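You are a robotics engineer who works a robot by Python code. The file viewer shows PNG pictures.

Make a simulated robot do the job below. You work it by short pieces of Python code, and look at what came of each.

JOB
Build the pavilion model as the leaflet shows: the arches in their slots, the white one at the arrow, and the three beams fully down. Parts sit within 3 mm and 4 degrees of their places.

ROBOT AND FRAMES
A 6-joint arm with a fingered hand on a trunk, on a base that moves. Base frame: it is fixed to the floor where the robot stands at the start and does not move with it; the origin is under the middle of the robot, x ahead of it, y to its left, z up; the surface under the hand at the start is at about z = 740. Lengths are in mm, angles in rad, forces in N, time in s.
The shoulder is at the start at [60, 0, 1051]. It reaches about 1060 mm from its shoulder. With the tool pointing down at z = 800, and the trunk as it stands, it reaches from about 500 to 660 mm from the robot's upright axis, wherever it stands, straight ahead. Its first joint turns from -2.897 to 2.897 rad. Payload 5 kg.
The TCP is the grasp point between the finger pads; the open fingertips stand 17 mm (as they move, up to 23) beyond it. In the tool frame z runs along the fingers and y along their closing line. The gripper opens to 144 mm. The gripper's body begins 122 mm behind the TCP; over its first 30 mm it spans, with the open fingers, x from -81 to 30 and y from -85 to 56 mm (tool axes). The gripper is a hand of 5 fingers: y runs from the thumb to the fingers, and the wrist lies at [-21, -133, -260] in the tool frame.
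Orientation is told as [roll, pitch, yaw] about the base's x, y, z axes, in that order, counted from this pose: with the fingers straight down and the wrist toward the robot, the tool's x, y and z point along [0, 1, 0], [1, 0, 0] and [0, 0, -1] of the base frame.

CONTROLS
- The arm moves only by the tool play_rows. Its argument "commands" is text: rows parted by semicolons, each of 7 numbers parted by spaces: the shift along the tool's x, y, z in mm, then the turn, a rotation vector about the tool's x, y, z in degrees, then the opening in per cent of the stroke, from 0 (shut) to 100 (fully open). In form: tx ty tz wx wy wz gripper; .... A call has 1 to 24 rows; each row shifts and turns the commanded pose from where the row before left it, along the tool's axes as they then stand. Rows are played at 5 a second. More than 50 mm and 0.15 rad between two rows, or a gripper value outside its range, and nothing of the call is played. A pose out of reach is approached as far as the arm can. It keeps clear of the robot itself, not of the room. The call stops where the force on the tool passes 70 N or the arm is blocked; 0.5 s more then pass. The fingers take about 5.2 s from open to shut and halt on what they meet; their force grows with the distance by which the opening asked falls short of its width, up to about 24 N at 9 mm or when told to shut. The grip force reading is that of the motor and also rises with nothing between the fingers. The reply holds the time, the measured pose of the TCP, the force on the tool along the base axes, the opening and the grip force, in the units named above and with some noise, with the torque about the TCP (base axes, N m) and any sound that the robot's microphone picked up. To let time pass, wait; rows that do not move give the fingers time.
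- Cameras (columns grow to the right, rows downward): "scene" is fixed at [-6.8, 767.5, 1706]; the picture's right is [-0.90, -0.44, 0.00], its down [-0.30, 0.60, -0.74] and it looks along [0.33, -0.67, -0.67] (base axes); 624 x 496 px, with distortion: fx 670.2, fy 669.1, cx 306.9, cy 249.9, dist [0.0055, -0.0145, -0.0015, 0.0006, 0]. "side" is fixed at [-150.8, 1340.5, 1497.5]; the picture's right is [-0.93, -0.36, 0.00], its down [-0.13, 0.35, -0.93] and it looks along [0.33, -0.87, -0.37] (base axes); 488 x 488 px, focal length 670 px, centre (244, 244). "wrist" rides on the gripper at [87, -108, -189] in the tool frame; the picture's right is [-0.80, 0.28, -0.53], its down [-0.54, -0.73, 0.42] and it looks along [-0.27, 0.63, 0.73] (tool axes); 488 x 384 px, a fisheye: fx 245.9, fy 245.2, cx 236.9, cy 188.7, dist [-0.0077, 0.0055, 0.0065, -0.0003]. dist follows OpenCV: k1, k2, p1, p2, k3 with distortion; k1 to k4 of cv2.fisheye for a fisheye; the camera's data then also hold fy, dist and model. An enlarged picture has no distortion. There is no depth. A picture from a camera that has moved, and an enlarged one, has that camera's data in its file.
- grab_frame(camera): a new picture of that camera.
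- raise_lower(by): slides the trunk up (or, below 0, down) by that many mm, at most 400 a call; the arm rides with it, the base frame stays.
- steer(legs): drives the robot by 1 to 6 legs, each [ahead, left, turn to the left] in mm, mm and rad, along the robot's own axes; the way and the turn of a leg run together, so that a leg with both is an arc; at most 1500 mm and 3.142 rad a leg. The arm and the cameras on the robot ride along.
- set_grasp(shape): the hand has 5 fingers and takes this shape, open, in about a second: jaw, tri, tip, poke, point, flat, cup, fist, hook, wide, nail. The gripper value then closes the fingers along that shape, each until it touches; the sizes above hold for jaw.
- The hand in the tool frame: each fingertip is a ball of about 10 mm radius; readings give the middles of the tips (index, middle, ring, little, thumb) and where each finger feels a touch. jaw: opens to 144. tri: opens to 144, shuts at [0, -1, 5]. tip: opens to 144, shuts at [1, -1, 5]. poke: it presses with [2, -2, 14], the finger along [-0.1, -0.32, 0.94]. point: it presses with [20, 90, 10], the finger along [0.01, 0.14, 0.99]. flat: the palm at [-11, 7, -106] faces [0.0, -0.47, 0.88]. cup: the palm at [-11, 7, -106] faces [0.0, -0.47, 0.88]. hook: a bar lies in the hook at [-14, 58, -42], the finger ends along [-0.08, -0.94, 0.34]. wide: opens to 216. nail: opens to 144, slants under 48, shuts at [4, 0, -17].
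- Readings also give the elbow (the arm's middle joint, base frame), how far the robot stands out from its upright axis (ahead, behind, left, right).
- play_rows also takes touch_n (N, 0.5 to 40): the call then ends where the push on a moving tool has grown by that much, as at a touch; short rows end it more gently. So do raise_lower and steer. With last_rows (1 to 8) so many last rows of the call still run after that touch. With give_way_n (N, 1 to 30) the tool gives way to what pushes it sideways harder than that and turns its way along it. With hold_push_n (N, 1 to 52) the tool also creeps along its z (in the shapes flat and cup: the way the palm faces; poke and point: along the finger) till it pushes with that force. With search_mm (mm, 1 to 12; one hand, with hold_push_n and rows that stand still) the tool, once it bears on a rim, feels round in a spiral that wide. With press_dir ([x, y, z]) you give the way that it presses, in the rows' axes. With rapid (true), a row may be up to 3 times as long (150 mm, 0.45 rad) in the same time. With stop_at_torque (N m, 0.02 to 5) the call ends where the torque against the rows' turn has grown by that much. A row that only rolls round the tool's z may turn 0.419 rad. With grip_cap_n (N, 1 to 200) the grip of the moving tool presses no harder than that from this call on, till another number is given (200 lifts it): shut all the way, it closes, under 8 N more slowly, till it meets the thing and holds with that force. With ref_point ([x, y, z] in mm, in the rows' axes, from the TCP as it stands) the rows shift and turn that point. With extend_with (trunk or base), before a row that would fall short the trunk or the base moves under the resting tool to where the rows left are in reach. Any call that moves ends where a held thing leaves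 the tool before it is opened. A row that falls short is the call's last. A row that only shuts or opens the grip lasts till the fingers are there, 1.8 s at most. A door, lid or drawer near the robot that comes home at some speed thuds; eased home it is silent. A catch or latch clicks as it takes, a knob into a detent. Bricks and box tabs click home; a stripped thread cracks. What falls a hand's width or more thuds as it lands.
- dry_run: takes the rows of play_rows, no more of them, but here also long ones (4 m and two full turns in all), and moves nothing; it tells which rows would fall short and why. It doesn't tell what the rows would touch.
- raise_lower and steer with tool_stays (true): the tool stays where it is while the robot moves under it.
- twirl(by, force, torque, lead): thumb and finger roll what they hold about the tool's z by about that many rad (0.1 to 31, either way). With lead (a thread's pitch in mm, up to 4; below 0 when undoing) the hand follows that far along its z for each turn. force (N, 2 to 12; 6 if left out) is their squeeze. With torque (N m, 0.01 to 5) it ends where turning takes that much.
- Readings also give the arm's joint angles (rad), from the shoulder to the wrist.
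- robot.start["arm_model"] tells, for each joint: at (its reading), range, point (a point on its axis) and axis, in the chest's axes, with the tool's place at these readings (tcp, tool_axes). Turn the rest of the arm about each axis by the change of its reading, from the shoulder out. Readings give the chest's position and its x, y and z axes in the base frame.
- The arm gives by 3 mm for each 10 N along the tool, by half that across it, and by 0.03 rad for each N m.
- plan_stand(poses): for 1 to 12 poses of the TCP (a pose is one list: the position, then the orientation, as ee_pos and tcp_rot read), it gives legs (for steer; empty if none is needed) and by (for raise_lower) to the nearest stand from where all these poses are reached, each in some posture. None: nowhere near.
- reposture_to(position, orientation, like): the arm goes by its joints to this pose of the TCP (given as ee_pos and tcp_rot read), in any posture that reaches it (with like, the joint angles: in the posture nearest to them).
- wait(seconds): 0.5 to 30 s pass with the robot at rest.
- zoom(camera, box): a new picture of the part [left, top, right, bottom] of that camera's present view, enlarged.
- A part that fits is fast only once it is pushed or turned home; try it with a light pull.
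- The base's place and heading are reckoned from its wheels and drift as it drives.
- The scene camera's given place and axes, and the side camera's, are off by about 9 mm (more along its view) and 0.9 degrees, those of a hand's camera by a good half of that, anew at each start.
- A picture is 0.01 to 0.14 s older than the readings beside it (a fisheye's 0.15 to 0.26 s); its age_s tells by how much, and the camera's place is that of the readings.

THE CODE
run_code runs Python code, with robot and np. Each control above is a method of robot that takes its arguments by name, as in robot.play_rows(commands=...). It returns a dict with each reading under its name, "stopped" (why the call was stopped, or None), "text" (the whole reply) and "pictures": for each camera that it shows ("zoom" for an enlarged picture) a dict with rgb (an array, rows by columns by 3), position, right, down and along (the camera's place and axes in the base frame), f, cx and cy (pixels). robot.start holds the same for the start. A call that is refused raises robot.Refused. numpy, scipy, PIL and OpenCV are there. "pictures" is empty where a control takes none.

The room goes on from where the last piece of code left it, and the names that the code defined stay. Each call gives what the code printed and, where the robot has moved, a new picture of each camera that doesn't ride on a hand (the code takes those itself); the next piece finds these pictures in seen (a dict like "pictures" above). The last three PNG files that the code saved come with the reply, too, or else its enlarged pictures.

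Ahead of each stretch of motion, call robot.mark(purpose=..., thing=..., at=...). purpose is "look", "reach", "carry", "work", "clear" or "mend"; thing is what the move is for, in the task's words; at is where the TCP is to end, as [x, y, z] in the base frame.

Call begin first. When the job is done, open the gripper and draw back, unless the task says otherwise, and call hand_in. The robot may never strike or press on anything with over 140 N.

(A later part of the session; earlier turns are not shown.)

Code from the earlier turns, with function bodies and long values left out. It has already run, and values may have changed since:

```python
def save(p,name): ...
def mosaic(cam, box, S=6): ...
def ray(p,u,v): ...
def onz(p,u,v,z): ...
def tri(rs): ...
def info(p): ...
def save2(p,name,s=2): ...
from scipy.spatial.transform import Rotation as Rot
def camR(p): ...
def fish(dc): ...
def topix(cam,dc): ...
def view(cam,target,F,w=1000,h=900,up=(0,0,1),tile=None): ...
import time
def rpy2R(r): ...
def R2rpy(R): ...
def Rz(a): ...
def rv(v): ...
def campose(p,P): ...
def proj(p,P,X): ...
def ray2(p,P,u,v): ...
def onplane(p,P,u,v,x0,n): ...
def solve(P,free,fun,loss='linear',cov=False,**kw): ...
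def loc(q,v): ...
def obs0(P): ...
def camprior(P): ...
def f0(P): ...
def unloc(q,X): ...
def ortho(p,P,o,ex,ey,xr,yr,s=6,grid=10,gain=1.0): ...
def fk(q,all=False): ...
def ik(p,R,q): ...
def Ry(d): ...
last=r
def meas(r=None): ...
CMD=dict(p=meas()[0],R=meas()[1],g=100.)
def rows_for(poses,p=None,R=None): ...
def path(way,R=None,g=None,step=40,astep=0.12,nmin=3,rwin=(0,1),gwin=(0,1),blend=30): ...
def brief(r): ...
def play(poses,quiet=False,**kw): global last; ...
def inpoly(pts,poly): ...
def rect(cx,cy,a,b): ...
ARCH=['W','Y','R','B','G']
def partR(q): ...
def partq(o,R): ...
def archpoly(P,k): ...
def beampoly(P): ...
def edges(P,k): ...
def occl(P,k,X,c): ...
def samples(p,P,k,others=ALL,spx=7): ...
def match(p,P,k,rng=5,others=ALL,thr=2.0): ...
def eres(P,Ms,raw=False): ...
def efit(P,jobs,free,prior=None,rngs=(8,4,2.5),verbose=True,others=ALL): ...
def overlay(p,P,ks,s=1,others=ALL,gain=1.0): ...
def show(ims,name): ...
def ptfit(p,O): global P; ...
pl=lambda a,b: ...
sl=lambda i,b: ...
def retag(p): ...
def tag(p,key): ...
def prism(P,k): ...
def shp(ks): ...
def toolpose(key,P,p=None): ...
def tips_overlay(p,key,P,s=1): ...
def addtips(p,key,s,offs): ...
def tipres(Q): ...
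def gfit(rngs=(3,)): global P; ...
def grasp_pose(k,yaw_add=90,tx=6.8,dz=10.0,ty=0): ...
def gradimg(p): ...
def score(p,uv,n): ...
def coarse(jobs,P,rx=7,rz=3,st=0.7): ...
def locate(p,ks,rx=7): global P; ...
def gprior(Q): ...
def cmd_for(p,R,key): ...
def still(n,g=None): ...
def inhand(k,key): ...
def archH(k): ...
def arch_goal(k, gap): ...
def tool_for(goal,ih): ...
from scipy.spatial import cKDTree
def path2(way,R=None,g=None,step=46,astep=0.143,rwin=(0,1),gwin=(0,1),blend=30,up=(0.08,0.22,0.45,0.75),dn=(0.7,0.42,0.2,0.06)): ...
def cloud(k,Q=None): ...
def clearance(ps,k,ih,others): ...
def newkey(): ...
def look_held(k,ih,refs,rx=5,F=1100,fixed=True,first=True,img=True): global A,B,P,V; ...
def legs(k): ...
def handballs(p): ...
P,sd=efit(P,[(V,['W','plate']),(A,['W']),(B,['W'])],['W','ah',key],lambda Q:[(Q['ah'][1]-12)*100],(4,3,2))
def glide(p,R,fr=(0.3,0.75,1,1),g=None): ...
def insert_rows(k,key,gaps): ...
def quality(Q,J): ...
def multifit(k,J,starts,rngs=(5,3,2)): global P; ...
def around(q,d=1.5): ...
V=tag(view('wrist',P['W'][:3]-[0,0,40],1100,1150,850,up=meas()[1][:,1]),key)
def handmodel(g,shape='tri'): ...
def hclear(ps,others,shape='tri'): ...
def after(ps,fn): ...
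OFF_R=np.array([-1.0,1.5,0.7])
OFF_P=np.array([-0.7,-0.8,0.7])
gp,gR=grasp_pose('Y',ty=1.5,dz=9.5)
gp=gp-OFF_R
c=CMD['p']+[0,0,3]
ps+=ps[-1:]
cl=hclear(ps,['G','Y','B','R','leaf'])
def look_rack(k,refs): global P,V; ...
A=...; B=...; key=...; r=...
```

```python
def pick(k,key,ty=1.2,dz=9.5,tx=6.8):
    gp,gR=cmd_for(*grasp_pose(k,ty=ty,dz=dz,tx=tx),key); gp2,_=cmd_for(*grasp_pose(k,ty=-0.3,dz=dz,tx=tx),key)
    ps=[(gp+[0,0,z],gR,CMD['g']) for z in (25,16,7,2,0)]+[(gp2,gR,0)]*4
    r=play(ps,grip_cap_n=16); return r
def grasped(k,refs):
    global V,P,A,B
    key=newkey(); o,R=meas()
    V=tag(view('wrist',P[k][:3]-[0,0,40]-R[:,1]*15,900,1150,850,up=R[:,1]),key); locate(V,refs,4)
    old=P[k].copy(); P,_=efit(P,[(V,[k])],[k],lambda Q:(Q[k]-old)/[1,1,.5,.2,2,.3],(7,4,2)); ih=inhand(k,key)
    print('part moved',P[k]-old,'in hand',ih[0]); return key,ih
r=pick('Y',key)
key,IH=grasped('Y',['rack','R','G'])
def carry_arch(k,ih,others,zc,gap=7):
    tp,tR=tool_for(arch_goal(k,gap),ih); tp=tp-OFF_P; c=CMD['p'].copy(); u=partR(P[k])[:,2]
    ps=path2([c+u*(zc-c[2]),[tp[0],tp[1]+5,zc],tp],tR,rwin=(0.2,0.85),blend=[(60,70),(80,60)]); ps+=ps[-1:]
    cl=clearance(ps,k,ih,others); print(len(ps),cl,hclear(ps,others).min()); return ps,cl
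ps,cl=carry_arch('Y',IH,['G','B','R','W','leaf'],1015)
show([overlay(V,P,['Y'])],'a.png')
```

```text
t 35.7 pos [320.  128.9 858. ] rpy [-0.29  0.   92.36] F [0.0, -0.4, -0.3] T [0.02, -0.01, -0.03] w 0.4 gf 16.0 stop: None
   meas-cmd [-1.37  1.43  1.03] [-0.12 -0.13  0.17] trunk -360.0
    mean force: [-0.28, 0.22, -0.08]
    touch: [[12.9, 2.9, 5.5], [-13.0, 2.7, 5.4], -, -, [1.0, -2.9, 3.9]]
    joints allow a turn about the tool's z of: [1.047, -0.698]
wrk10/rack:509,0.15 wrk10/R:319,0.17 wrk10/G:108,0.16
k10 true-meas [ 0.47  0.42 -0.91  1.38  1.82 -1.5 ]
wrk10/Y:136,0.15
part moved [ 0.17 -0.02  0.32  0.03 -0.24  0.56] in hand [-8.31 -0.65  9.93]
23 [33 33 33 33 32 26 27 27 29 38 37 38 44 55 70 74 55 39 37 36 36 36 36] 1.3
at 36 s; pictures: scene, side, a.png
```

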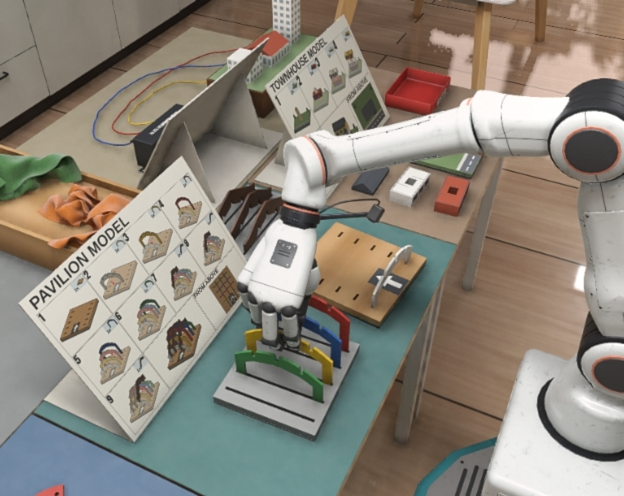

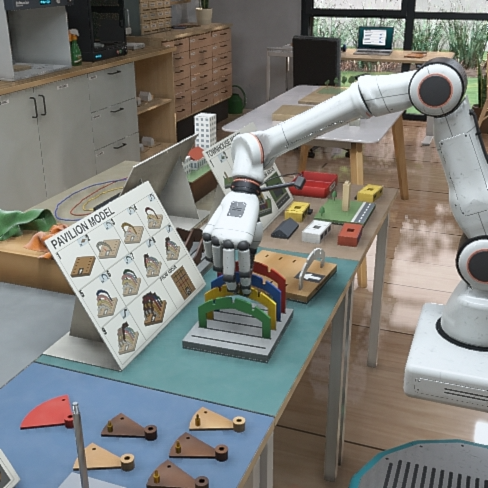

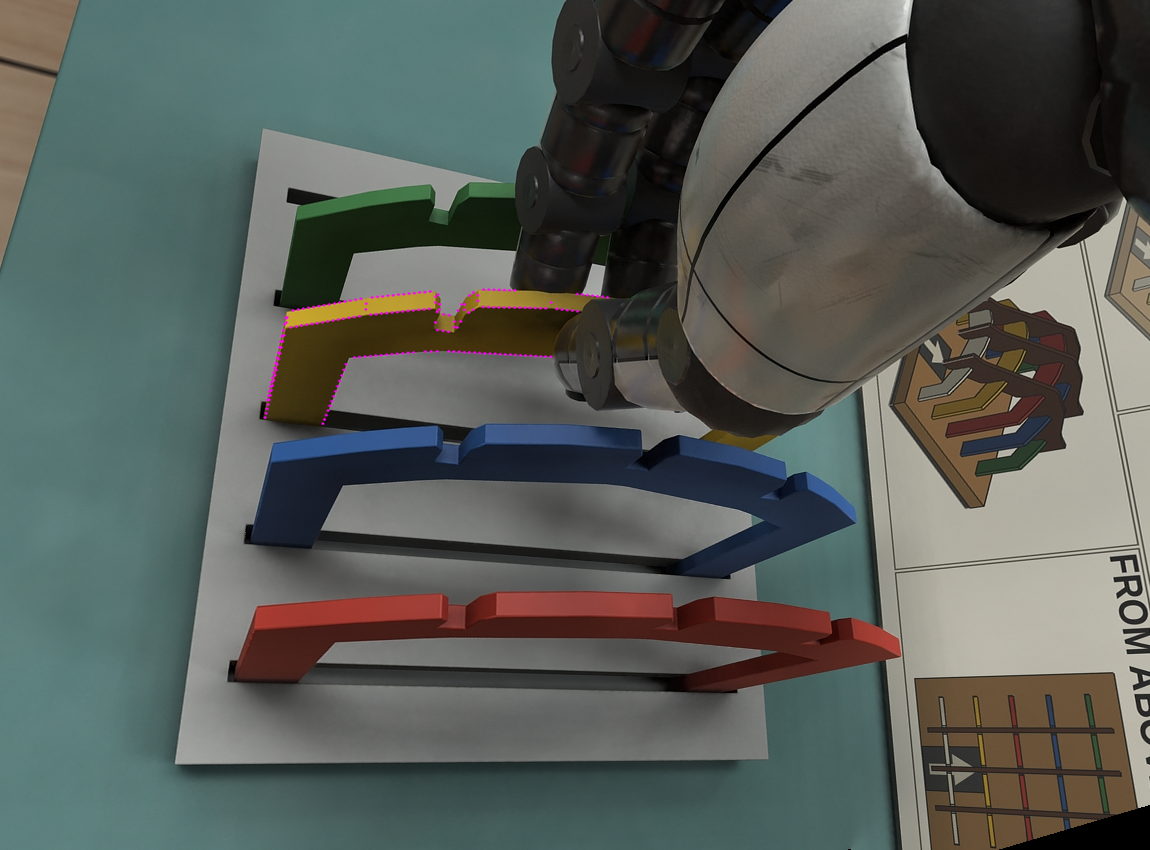

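```python
robot.mark(purpose='carry',thing='yellow arch',at=list(map(float,ps[-1][0]-[0,0,24])))
r=play(ps)
def look_held(k,ih,refs,rx=4,F=1100,first=True):
    global P,V,A,B
    time.sleep(1.0)
    key=newkey(); o,R=meas(); c=o+R@ih[0]+[0,0,-0.6*archH(k) if k in ARCH else -30]
    A=tag(view('scene',c,4000,800,800),key); B=tag(view('side',c,4000,600,500),key)
    V=tag(view('wrist',c,F,1150,850,up=R[:,1]),key); locate(V,refs,rx)
    o,R=toolpose(key,P); P[k]=partq(o+R@ih[0],R@ih[1]); J=[(V,[k]),(A,[k]),(B,[k])]; q=P[k].copy()
    st=[q]+([q+np.r_[coarse(J,P,2.1,2),0,0,0]]+[q+[0,0,0,0,a,b] for a in(-1,1) for b in(-1,1)] if first else [])
    multifit(k,J,st,(8,5,3,2) if first else (5,3,2))
    ih2=inhand(k,key); print('in hand',ih2[0],'change',ih2[0]-ih[0],np.degrees(Rot.from_matrix(ih2[1]@ih[1].T).as_rotvec()),'true-cmd',o-CMD['p'],np.degrees(Rot.from_matrix(R@CMD['R'].T).as_rotvec()))
    show([overlay(p,P,[k]) for p,_ in J[:2]],'a.png')
    return key,ih2
key,IH=look_held('Y',IH,['plate']); legs('Y')
```

```text
t 41.0 pos [ 282.6 -149.9  884. ] rpy [-0.74 -2.01 -6.36] F [0.5, -0.4, -0.8] T [0.04, -0.02, -0.06] w 0.6 gf 16.1 stop: None
   meas-cmd [-1.41  0.21  1.31] [ 0.01  0.11 -0.05] trunk -360.0
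    touch: [[10.6, 3.4, 5.1], [-12.6, 2.9, 5.1], -, -, [-0.5, -2.7, 4.6]]
    joints allow a turn about the tool's z of: [0.0, -1.745]
wrk11/plate:361,0.06
k11 true-meas [ 1.77 -0.27  0.8  -1.25  0.81 -0.69]
quality [433, 433, 433, 433, 433, 193]
wrk11/Y:216,0.21 sc/Y:206,0.29 si/Y:169,0.33
in hand [-8.73 -1.19  9.3 ] change [-0.42 -0.54 -0.63] [ 0.88 -0.14 -0.03] true-cmd [ 0.35 -0.07  2.11] [-0.06  0.16 -0.09]
leg [-1.37  0.04  8.78]
leg [-1.56  0.04  9.33]
tilt [-1.03 -0.22] yaw -0.07673245807998796
at 41 s; pictures: scene, side, a.png
```

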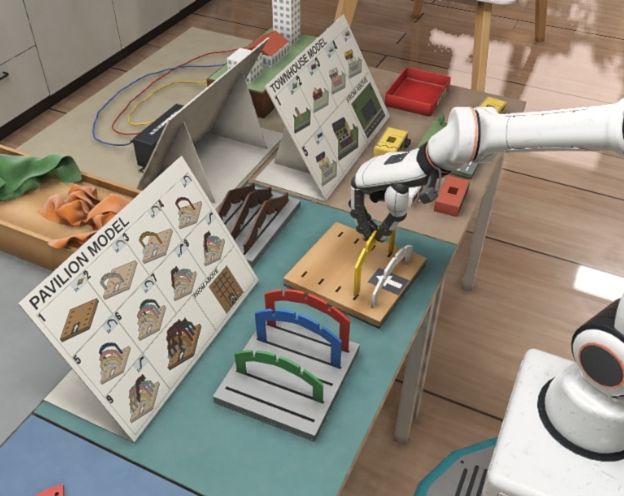

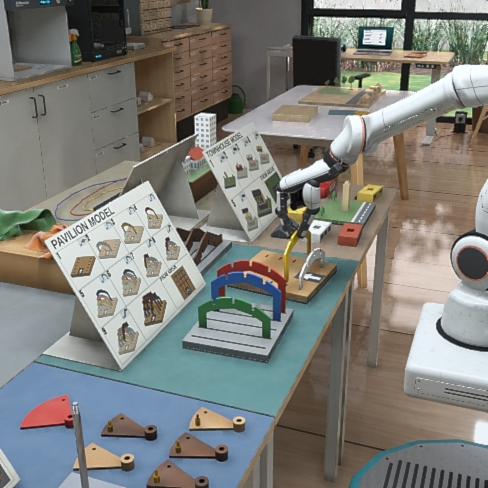

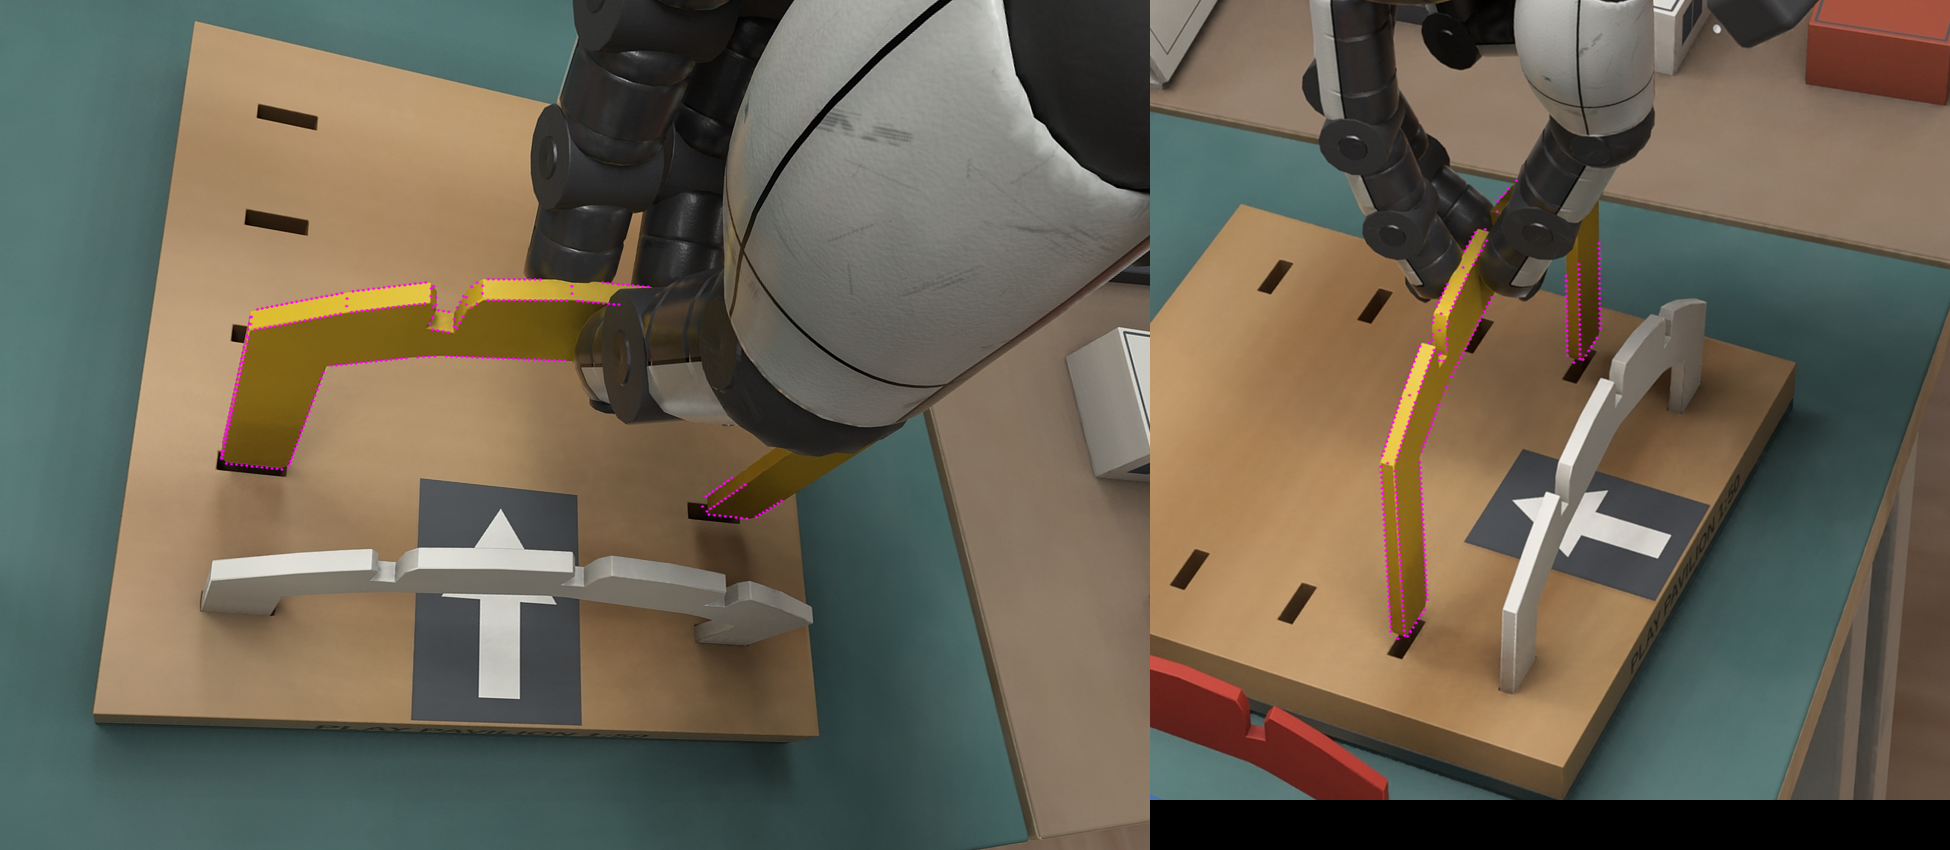

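```python
ps=insert_rows('Y',key,[6.5,4,2,0,-2.5,-6,-10,-14,-17,-19,-20.5])
r=play(ps,touch_n=5)
def look_fixed(k,starts,img=True):
    global A,B
    c=P[k][:3]-[0,0,40]
    A=tag(view('scene',c,4000,800,800),None); B=tag(view('side',c,4000,600,500),None)
    multifit(k,[(p,[k]) for p in (A,B)],starts)
    if img: show([overlay(A,P,[k]),overlay(B,P,[k],1.6)],'a.png')
look_fixed('Y',[partq(*arch_goal('Y',d)) for d in (0,-13,-15,-17)]); legs('Y')
```

```text
t 43.8 pos [ 282.5 -149.7  859.4] rpy [-0.69 -3.04 -6.36] F [0.7, 0.3, 0.5] T [0.0, 0.03, 0.0] w 0.2 gf 15.6 stop: stopped in row 11: the force on the tool changed by as much as was asked; the commanded pose now lies on the row's line, as far along as the tool got
   meas-cmd [-0.92  0.8   6.19] [-0.15  0.13 -0.13] trunk -360.0
    touch: [[11.9, 2.7, 4.9], [-13.1, 2.2, 4.8], -, -, [-0.3, -3.0, 5.4]]
    joints allow a turn about the tool's z of: [0.0, -1.745]
    stopped in row 11: the force on the tool changed by as much as was asked; the commanded pose now lies on the row's line, as far along as the tool got
quality [224, 224, 223, 124]
sc/Y:160,0.22 si/Y:124,0.24
leg [ -0.64   0.14 -16.3 ]
leg [ -0.33   0.14 -16.7 ]
tilt [-0.52  0.16] yaw 0.12343264314944236
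at 44 s; pictures: scene, side, a.png
```

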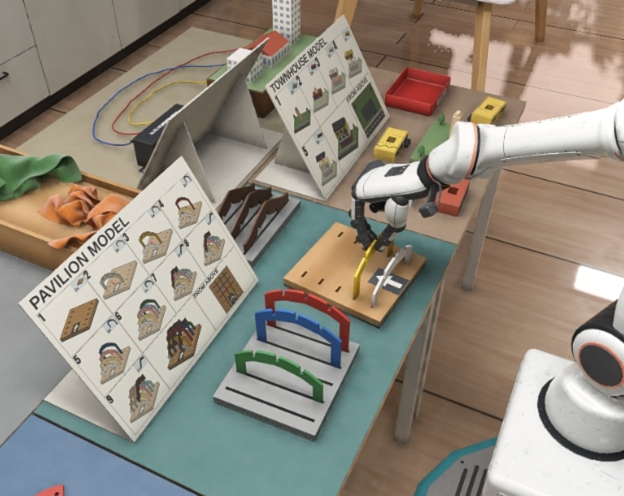

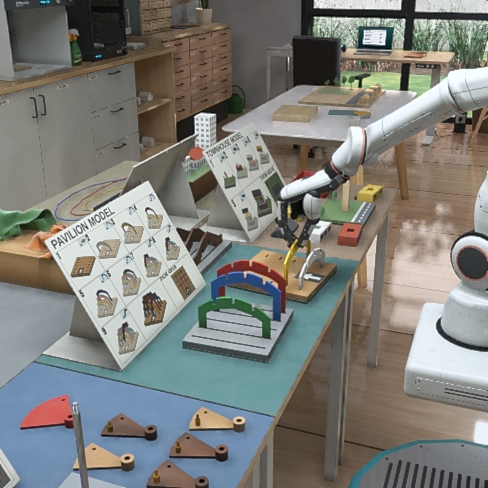

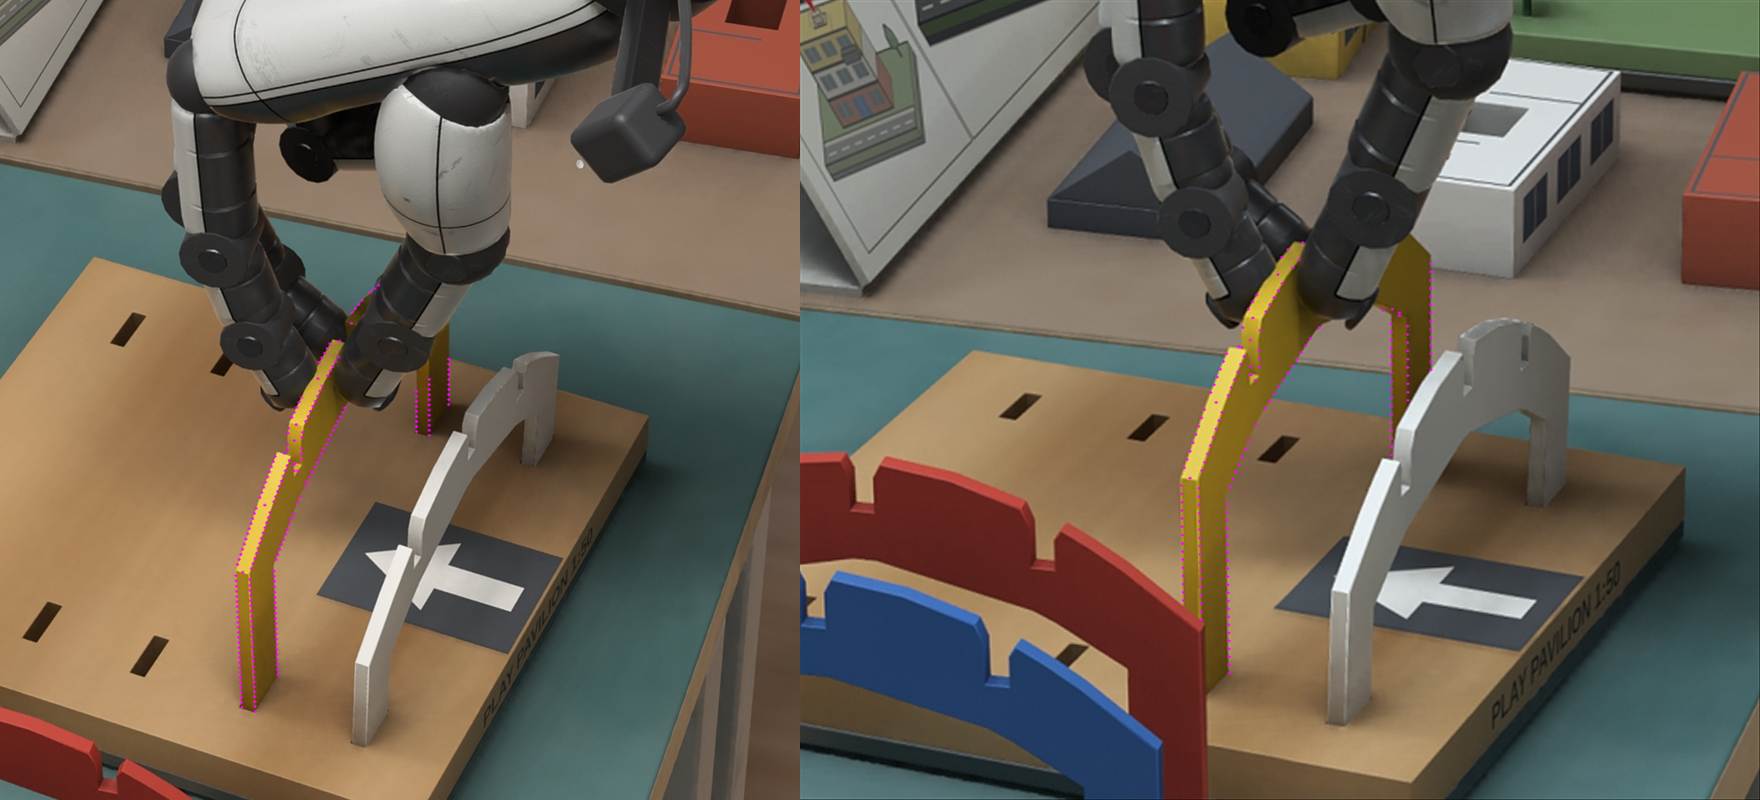

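```python
def resync(dz=0.9):
    if last['stopped']: CMD['p'][2]=last['ee_pos'][2]-dz
NAME=dict(W='white arch',Y='yellow arch',R='red arch',B='blue arch',G='green arch',b1='first beam',b2='second beam',b3='third beam')
OFF_R=np.array([-0.6,1.8,0.0]); OFF_P=np.array([-0.2,-0.4,1.3])
def to_next(k0,k,others,zc=940,g=10.5):
    resync(); c=CMD['p'].copy()
    robot.mark(purpose='clear',thing=NAME[k0],at=list(map(float,c)))
    r=play(still(1,g))
    if r['gripper_width']<9: r=play(still(2))
    gp,gR=grasp_pose(k,ty=0,dz=9.5); gp=gp-OFF_R
    ps=path2([[c[0],c[1],zc],[gp[0],gp[1],zc],gp+[0,0,30]],gR,rwin=(0.12,0.9),blend=[(50,70),(60,35)]); ps+=ps[-1:]
    cl=hclear(ps,others+['leaf']); print(len(ps),cl,hclear(ps,[k0])[:6])
    assert cl.min()>3
    robot.mark(purpose='reach',thing=NAME[k],at=list(map(float,gp)))
    return play(ps)
r=to_next('Y','R',['W','G','B','R'],945)
key=look_rack('R',['rack','G','B','R'])
look_fixed('Y',[partq(*arch_goal('Y',-16.7))+[0,0,0,0,a,0] for a in (-1,0,1)],False); legs('Y')
show([overlay(V,P,['R']),overlay(A,P,['Y'])],'a.png')
```

```text
t 45.3 pos [ 282.8 -149.5  858.2] rpy [-0.69 -3.04 -6.36] F [-0.4, -0.4, 0.4] T [0.01, 0.01, -0.02] w 13.4 gf 0.0 stop: None
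   meas-cmd [-0.62  1.   -0.3 ] [-0.15  0.13 -0.13] trunk -360.0
    mean force: [-0.12, -0.31, 0.5]
    joints allow a turn about the tool's z of: [0.0, -1.745]
20 [ 16.5  19.4  28.1  44.4  58.2  73.9  86.5  95.1 102.   95.6  81.2  68.4  58.   49.9  41.6  36.2  24.8  17.6  15.4  15.4] [ 5.4  4.3  6.2 19.6 32.7 48. ]
t 50.1 pos [323.2  50.  910.6] rpy [ 0.17  0.   92.02] F [-1.0, -0.4, -0.4] T [0.0, 0.02, -0.01] w 13.4 gf 0.0 stop: None
   meas-cmd [-2.26  0.38  0.3 ] [-0.01  0.17 -0.24] trunk -360.0
    joints allow a turn about the tool's z of: [1.396, -0.524]
wrk12/rack:418,0.08 wrk12/G:111,0.21 wrk12/B:123,0.12 wrk12/R:166,0.18
k12 true-meas [ 2.87  0.72 -0.65  1.85 -0.01  0.15]
wrk12/R:165,0.16
part moved [-0.03  0.01  0.    0.   -0.05  0.01] true-cmd [ 0.61  1.1  -0.35] [ 0.1   0.17 -0.23]
quality [314, 314, 314]
sc/Y:238,0.17 si/Y:155,0.24
leg [ -0.45   0.37 -16.49]
leg [ -0.15   0.37 -16.87]
tilt [-1.04  0.15] yaw 0.12095696475239492
at 50 s; pictures: scene, side, a.png
```

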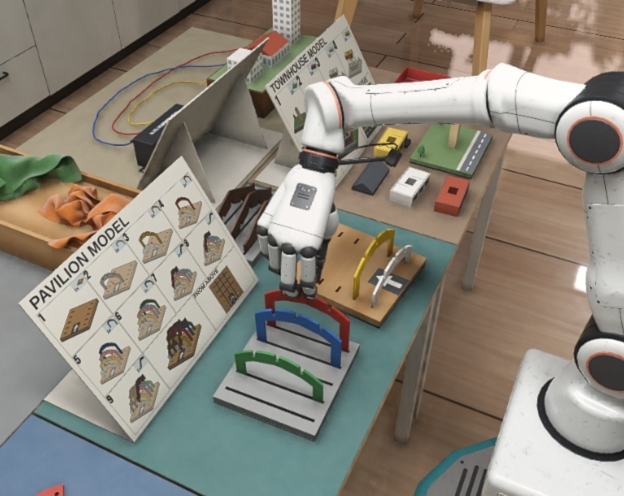

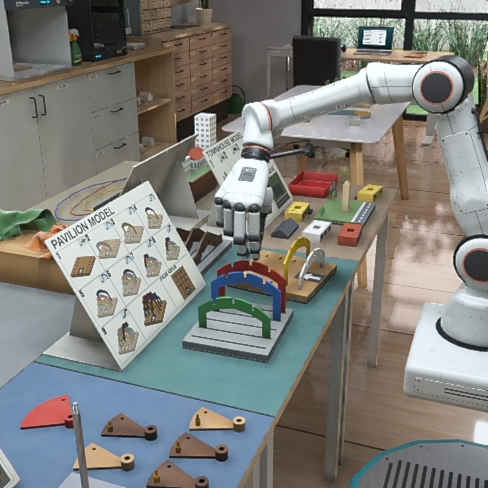

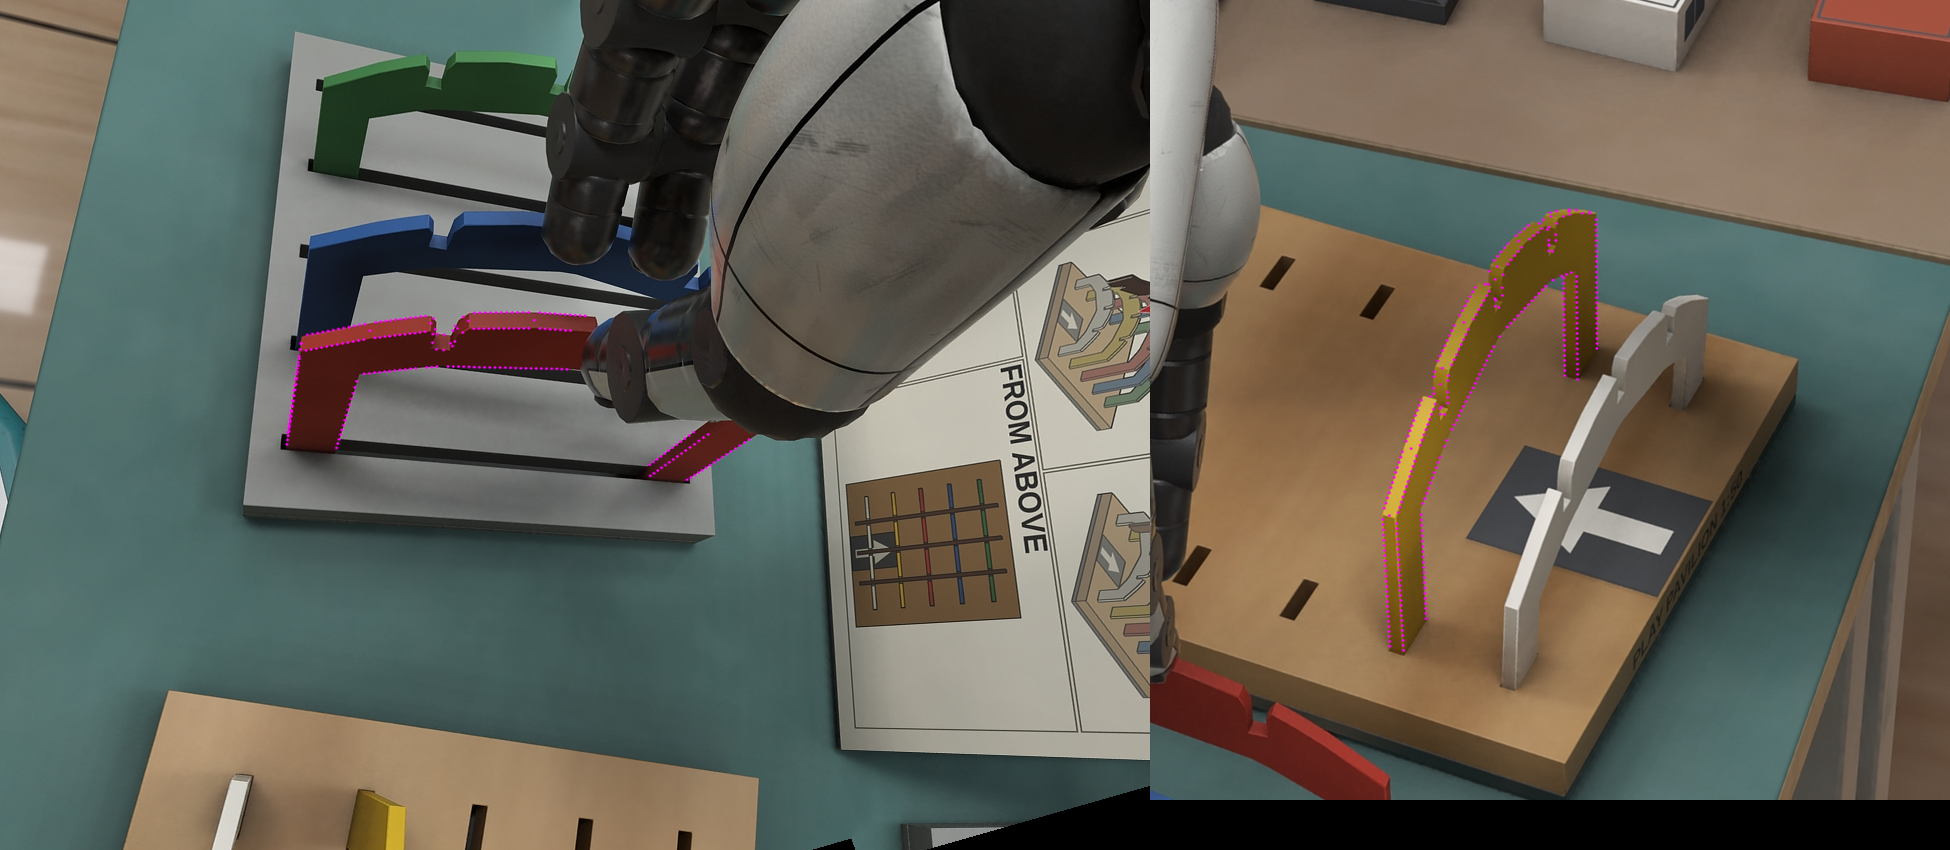

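```python
r=pick('R',key,ty=-0.3)
key,IH=grasped('R',['rack','G'])
ps,cl=carry_arch('R',IH,['G','B','Y','W','leaf'],1005)
assert cl.min()>15 and r['gripper_force']>10
robot.mark(purpose='carry',thing='red arch',at=list(map(float,ps[-1][0]-[0,0,24])))
r=play(ps)
key,IH=look_held('R',IH,['plate']); legs('R')
```

```text
t 53.3 pos [322.1  51.  880.4] rpy [ 0.17 -0.17 92.59] F [-0.4, 0.8, -1.0] T [0.02, 0.03, -0.03] w 0.0 gf 16.2 stop: None
   meas-cmd [-2.13  0.97 -0.25] [0.26 0.35 0.1 ] trunk -360.0
    mean force: [0.06, 0.03, 0.15]
    touch: [[11.4, 3.3, 6.0], [-12.2, 2.6, 4.7], -, -, [-0.2, -1.7, 4.5]]
    joints allow a turn about the tool's z of: [1.222, -0.524]
wrk13/rack:418,0.07 wrk13/G:118,0.20
k13 true-meas [ 1.33 -0.04  0.37 -2.81  1.31 -1.38]
wrk13/R:168,0.21
part moved [ 0.37 -0.09  0.24  0.15 -0.08  0.16] in hand [-8.62 -0.72  9.69]
22 [36 36 36 36 33 33 36 44 53 63 74 65 54 43 32 27 27 33 34 34 34 34] 12.8
t 57.8 pos [ 321.4 -155.1  903.8] rpy [ 0.17 -2.35 -6.07] F [0.8, 0.3, -0.5] T [0.02, -0.02, -0.01] w 0.0 gf 16.1 stop: None
   meas-cmd [-1.88 -0.38 -2.17] [0.13 0.09 0.13] trunk -360.0
    touch: [[11.7, 3.5, 6.0], [-13.2, 3.2, 4.9], -, -, [-0.2, -1.4, 4.8]]
    joints allow a turn about the tool's z of: [0.0, -1.745]
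wrk14/plate:257,0.07
k14 true-meas [ 1.97  0.61  2.33  3.33  1.79 -2.47]
quality [400, 400, 399, 399, 398, 99]
wrk14/R:252,0.33 sc/R:164,0.29 si/R:156,0.26
in hand [-8.23 -1.79  7.11] change [ 0.4  -1.07 -2.58] [ 0.45 -0.04 -0.71] true-cmd [0.09 0.23 0.15] [ 0.32  0.19 -0.01]
leg [-3.35  1.58  8.66]
leg [-1.59  1.59  8.07]
tilt [-0.67  0.23] yaw 0.6925204648433123
at 58 s; pictures: scene, side, a.png
```

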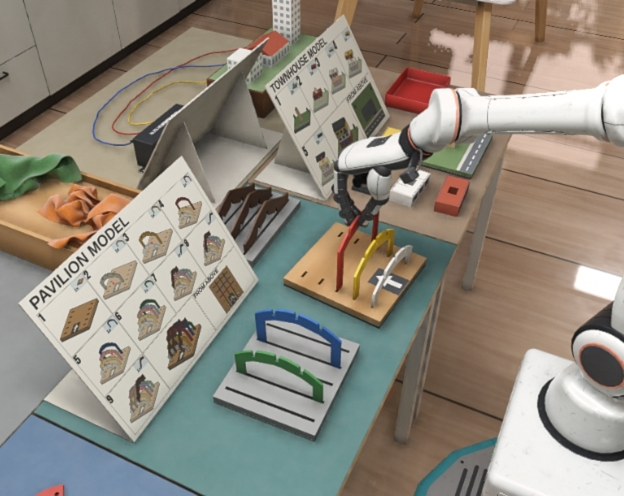

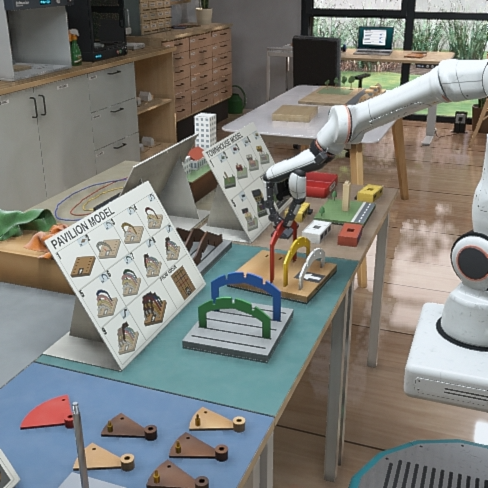

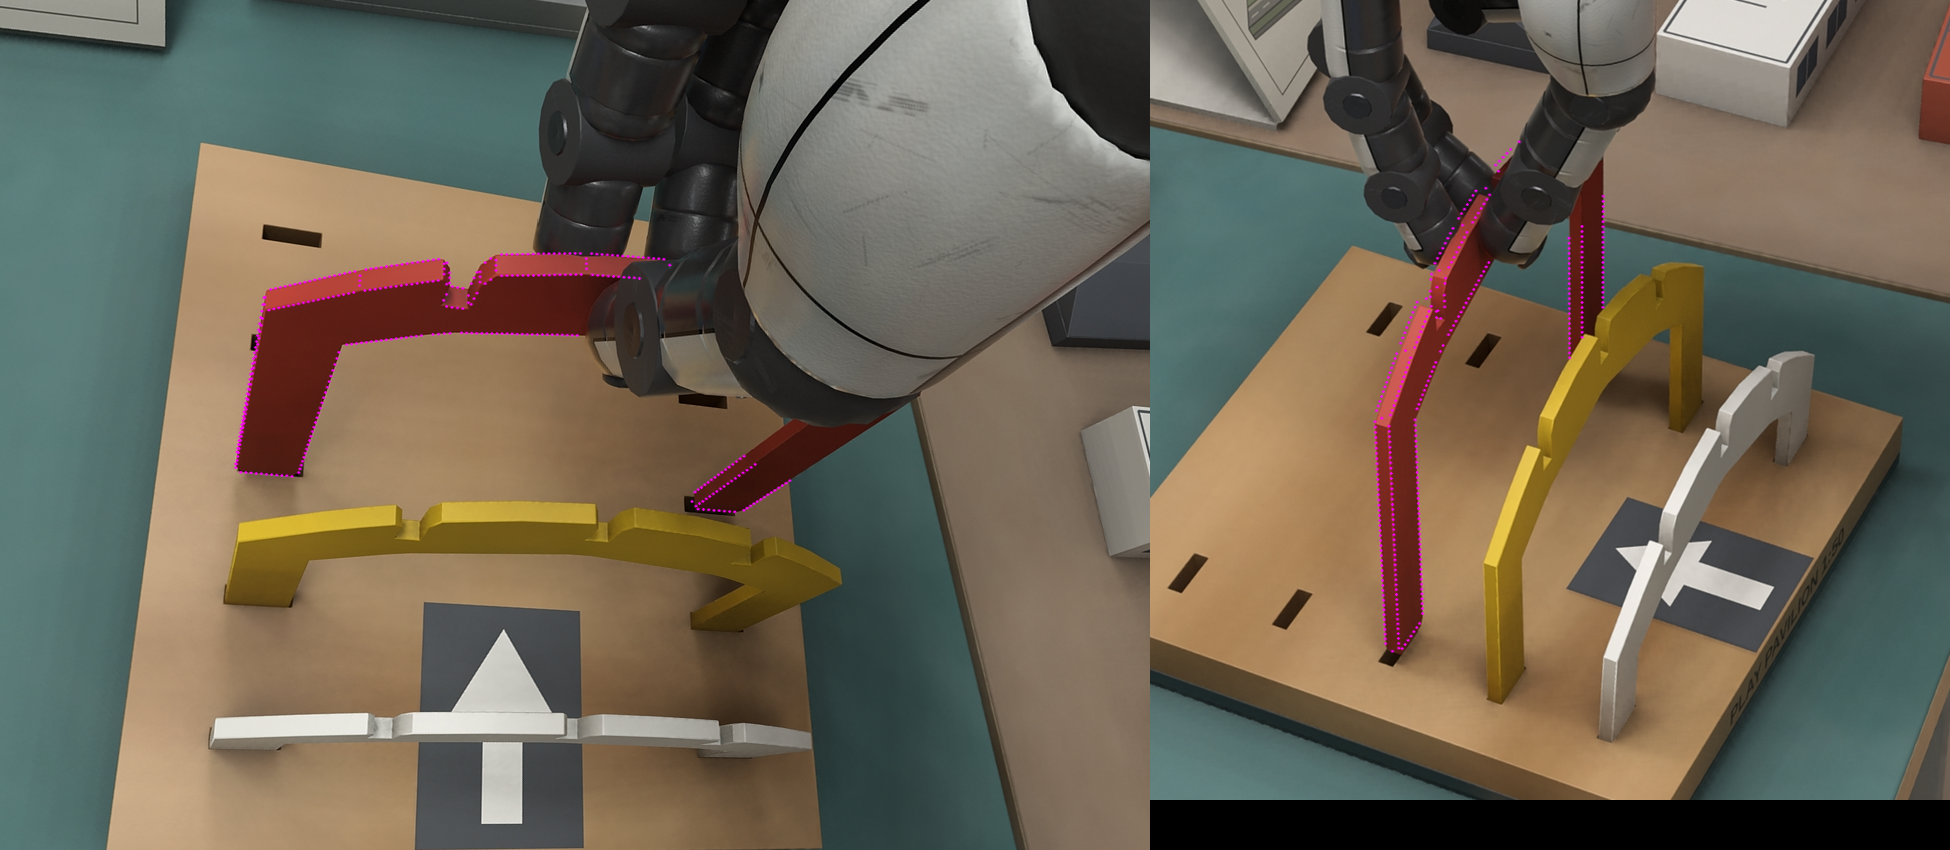

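```python
IH0=(np.array([-8.6,-1.0,9.6]),IH[1])
key,IH=look_held('R',IH0,['plate']); legs('R')
q=P['R'].copy()
for J in ([A,B],[V]):
    multifit('R',[(p,['R']) for p in J],[q,q-[0,0,2,0,0,0]]); legs('R'); print(inhand('R',key)[0])
P['R']=q
```

```text
wrk15/plate:246,0.10
k15 true-meas [ 1.87  0.74  2.36  2.3   1.23 -2.85]
quality [412, 412, 412, 412, 412, 410]
wrk15/R:250,0.26 sc/R:175,0.34 si/R:160,0.23
in hand [-8.24 -1.76  7.26] change [ 0.36 -0.76 -2.34] [0.01 0.03 0.  ] true-cmd [-0.01  0.37  0.18] [ 0.26  0.16 -0.04]
leg [-3.34  1.64  8.51]
leg [-1.63  1.65  7.97]
tilt [-0.64  0.21] yaw 0.6716618569063826
quality [339, 336]
sc/R:229,0.22 si/R:204,0.20
leg [-2.45 -0.3   4.06]
leg [-0.89 -0.29  3.82]
tilt [-0.65  0.09] yaw 0.612179082534368
[-9.94 -1.1  11.58]
quality [195, 193]
wrk15/R:250,0.22
leg [-2.98  1.61  7.55]
leg [-1.48  1.62  6.79]
tilt [-0.76  0.3 ] yaw 0.5924970514537193
[-8.47 -1.29  8.36]
at 58 s; pictures: a.png
```

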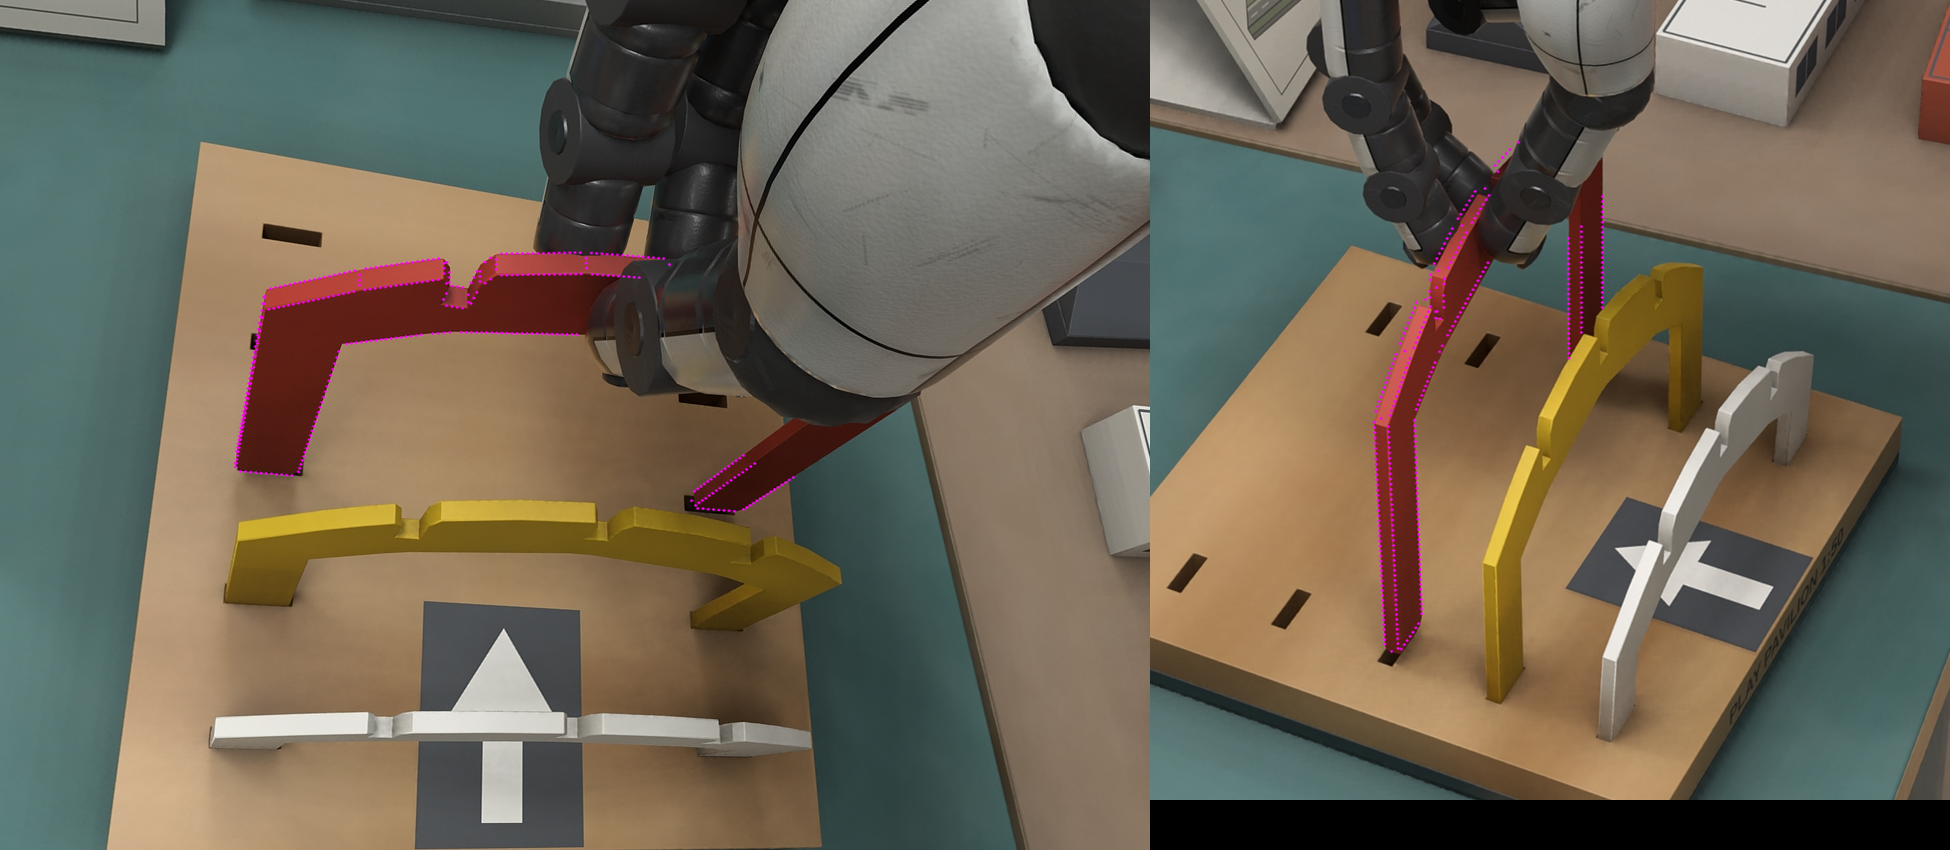

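```python
last=robot.wait(seconds=0.5); brief(last)
key,IH=look_held('R',IH0,['plate']); legs('R')
```

```text
t 58.3 pos [ 321.4 -155.   904.1] rpy [ 0.06 -2.35 -6.13] F [0.1, 0.3, -0.6] T [0.02, -0.01, 0.0] w 0.0 gf 16.1 stop: None
   meas-cmd [-1.88 -0.28 -1.87] [0.01 0.1  0.06] trunk -360.0
    mean force: [0.63, -0.14, -0.13]
    touch: [[12.2, 2.8, 4.8], [-13.6, 3.7, 4.9], -, -, [-0.6, -2.9, 5.8]]
wrk16/plate:246,0.10
k16 true-meas [ 1.78  0.01 -0.14  2.86 -0.57 -0.73]
quality [490, 490, 489, 489, 488, 487]
wrk16/R:249,0.28 sc/R:230,0.28 si/R:200,0.31
in hand [-8.41 -1.3   8.4 ] change [ 0.19 -0.3  -1.2 ] [0.13 0.07 0.1 ] true-cmd [-0.11 -0.27 -2.02] [0.18 0.07 0.02]
leg [-2.83  0.76  5.16]
leg [-1.23  0.77  4.7 ]
tilt [-0.66  0.18] yaw 0.6304251448736693
at 58 s; pictures: scene, side, a.png
```

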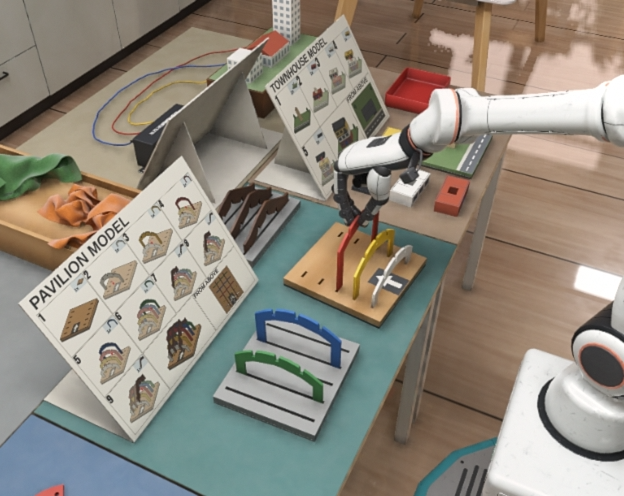

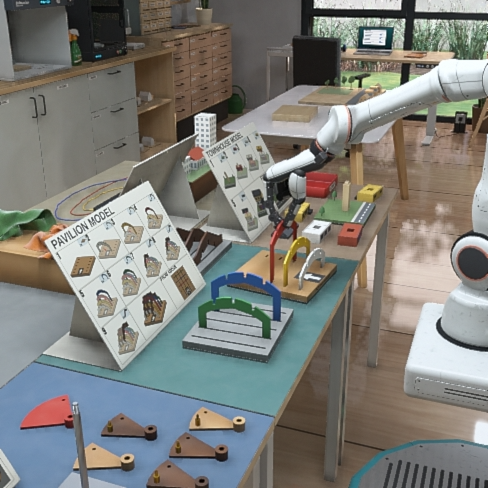

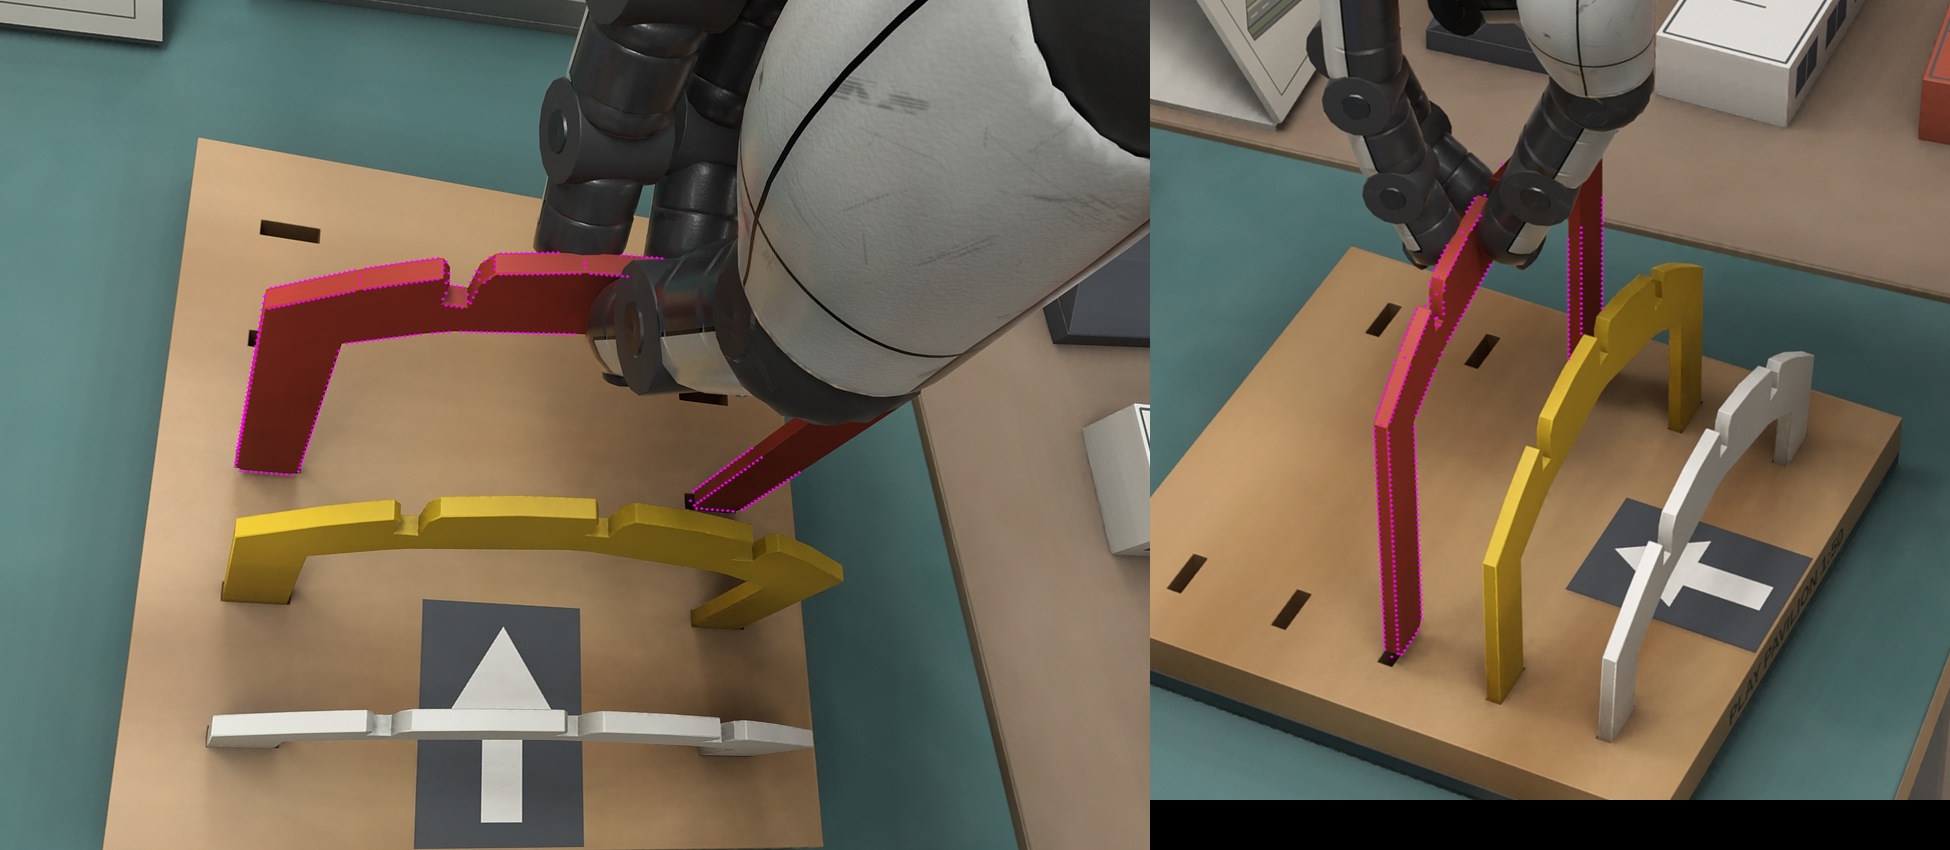

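```python
ps=insert_rows('R',key,[4.3,3,1.5,0,-2.5,-6,-10,-14,-17,-19,-20.5])
r=play(ps,touch_n=5)
look_fixed('R',[partq(*arch_goal('R',d)) for d in (0,-13,-15,-17)]); legs('R')
```

```text
t 61.3 pos [ 320.7 -155.   882.4] rpy [ 0.11 -3.15 -6.59] F [0.3, 0.4, 1.5] T [-0.02, 0.0, -0.02] w 0.0 gf 15.7 stop: stopped in row 11: the force on the tool changed by as much as was asked; the commanded pose now lies on the row's line, as far along as the tool got
   meas-cmd [-3.11  0.15  1.86] [ 0.23 -0.06  0.24] trunk -360.0
    touch: [[12.6, 3.9, 5.1], [-13.1, 3.2, 5.4], -, -, [-0.2, -2.6, 4.8]]
    joints allow a turn about the tool's z of: [0.0, -1.745]
    stopped in row 11: the force on the tool changed by as much as was asked; the commanded pose now lies on the row's line, as far along as the tool got
quality [283, 283, 282, 200]
sc/R:185,0.18 si/R:166,0.20
leg [ -0.04  -0.51 -16.73]
leg [  0.2   -0.51 -16.89]
tilt [-0.24  0.06] yaw 0.09786620766573151
at 61 s; pictures: scene, side, a.png
```

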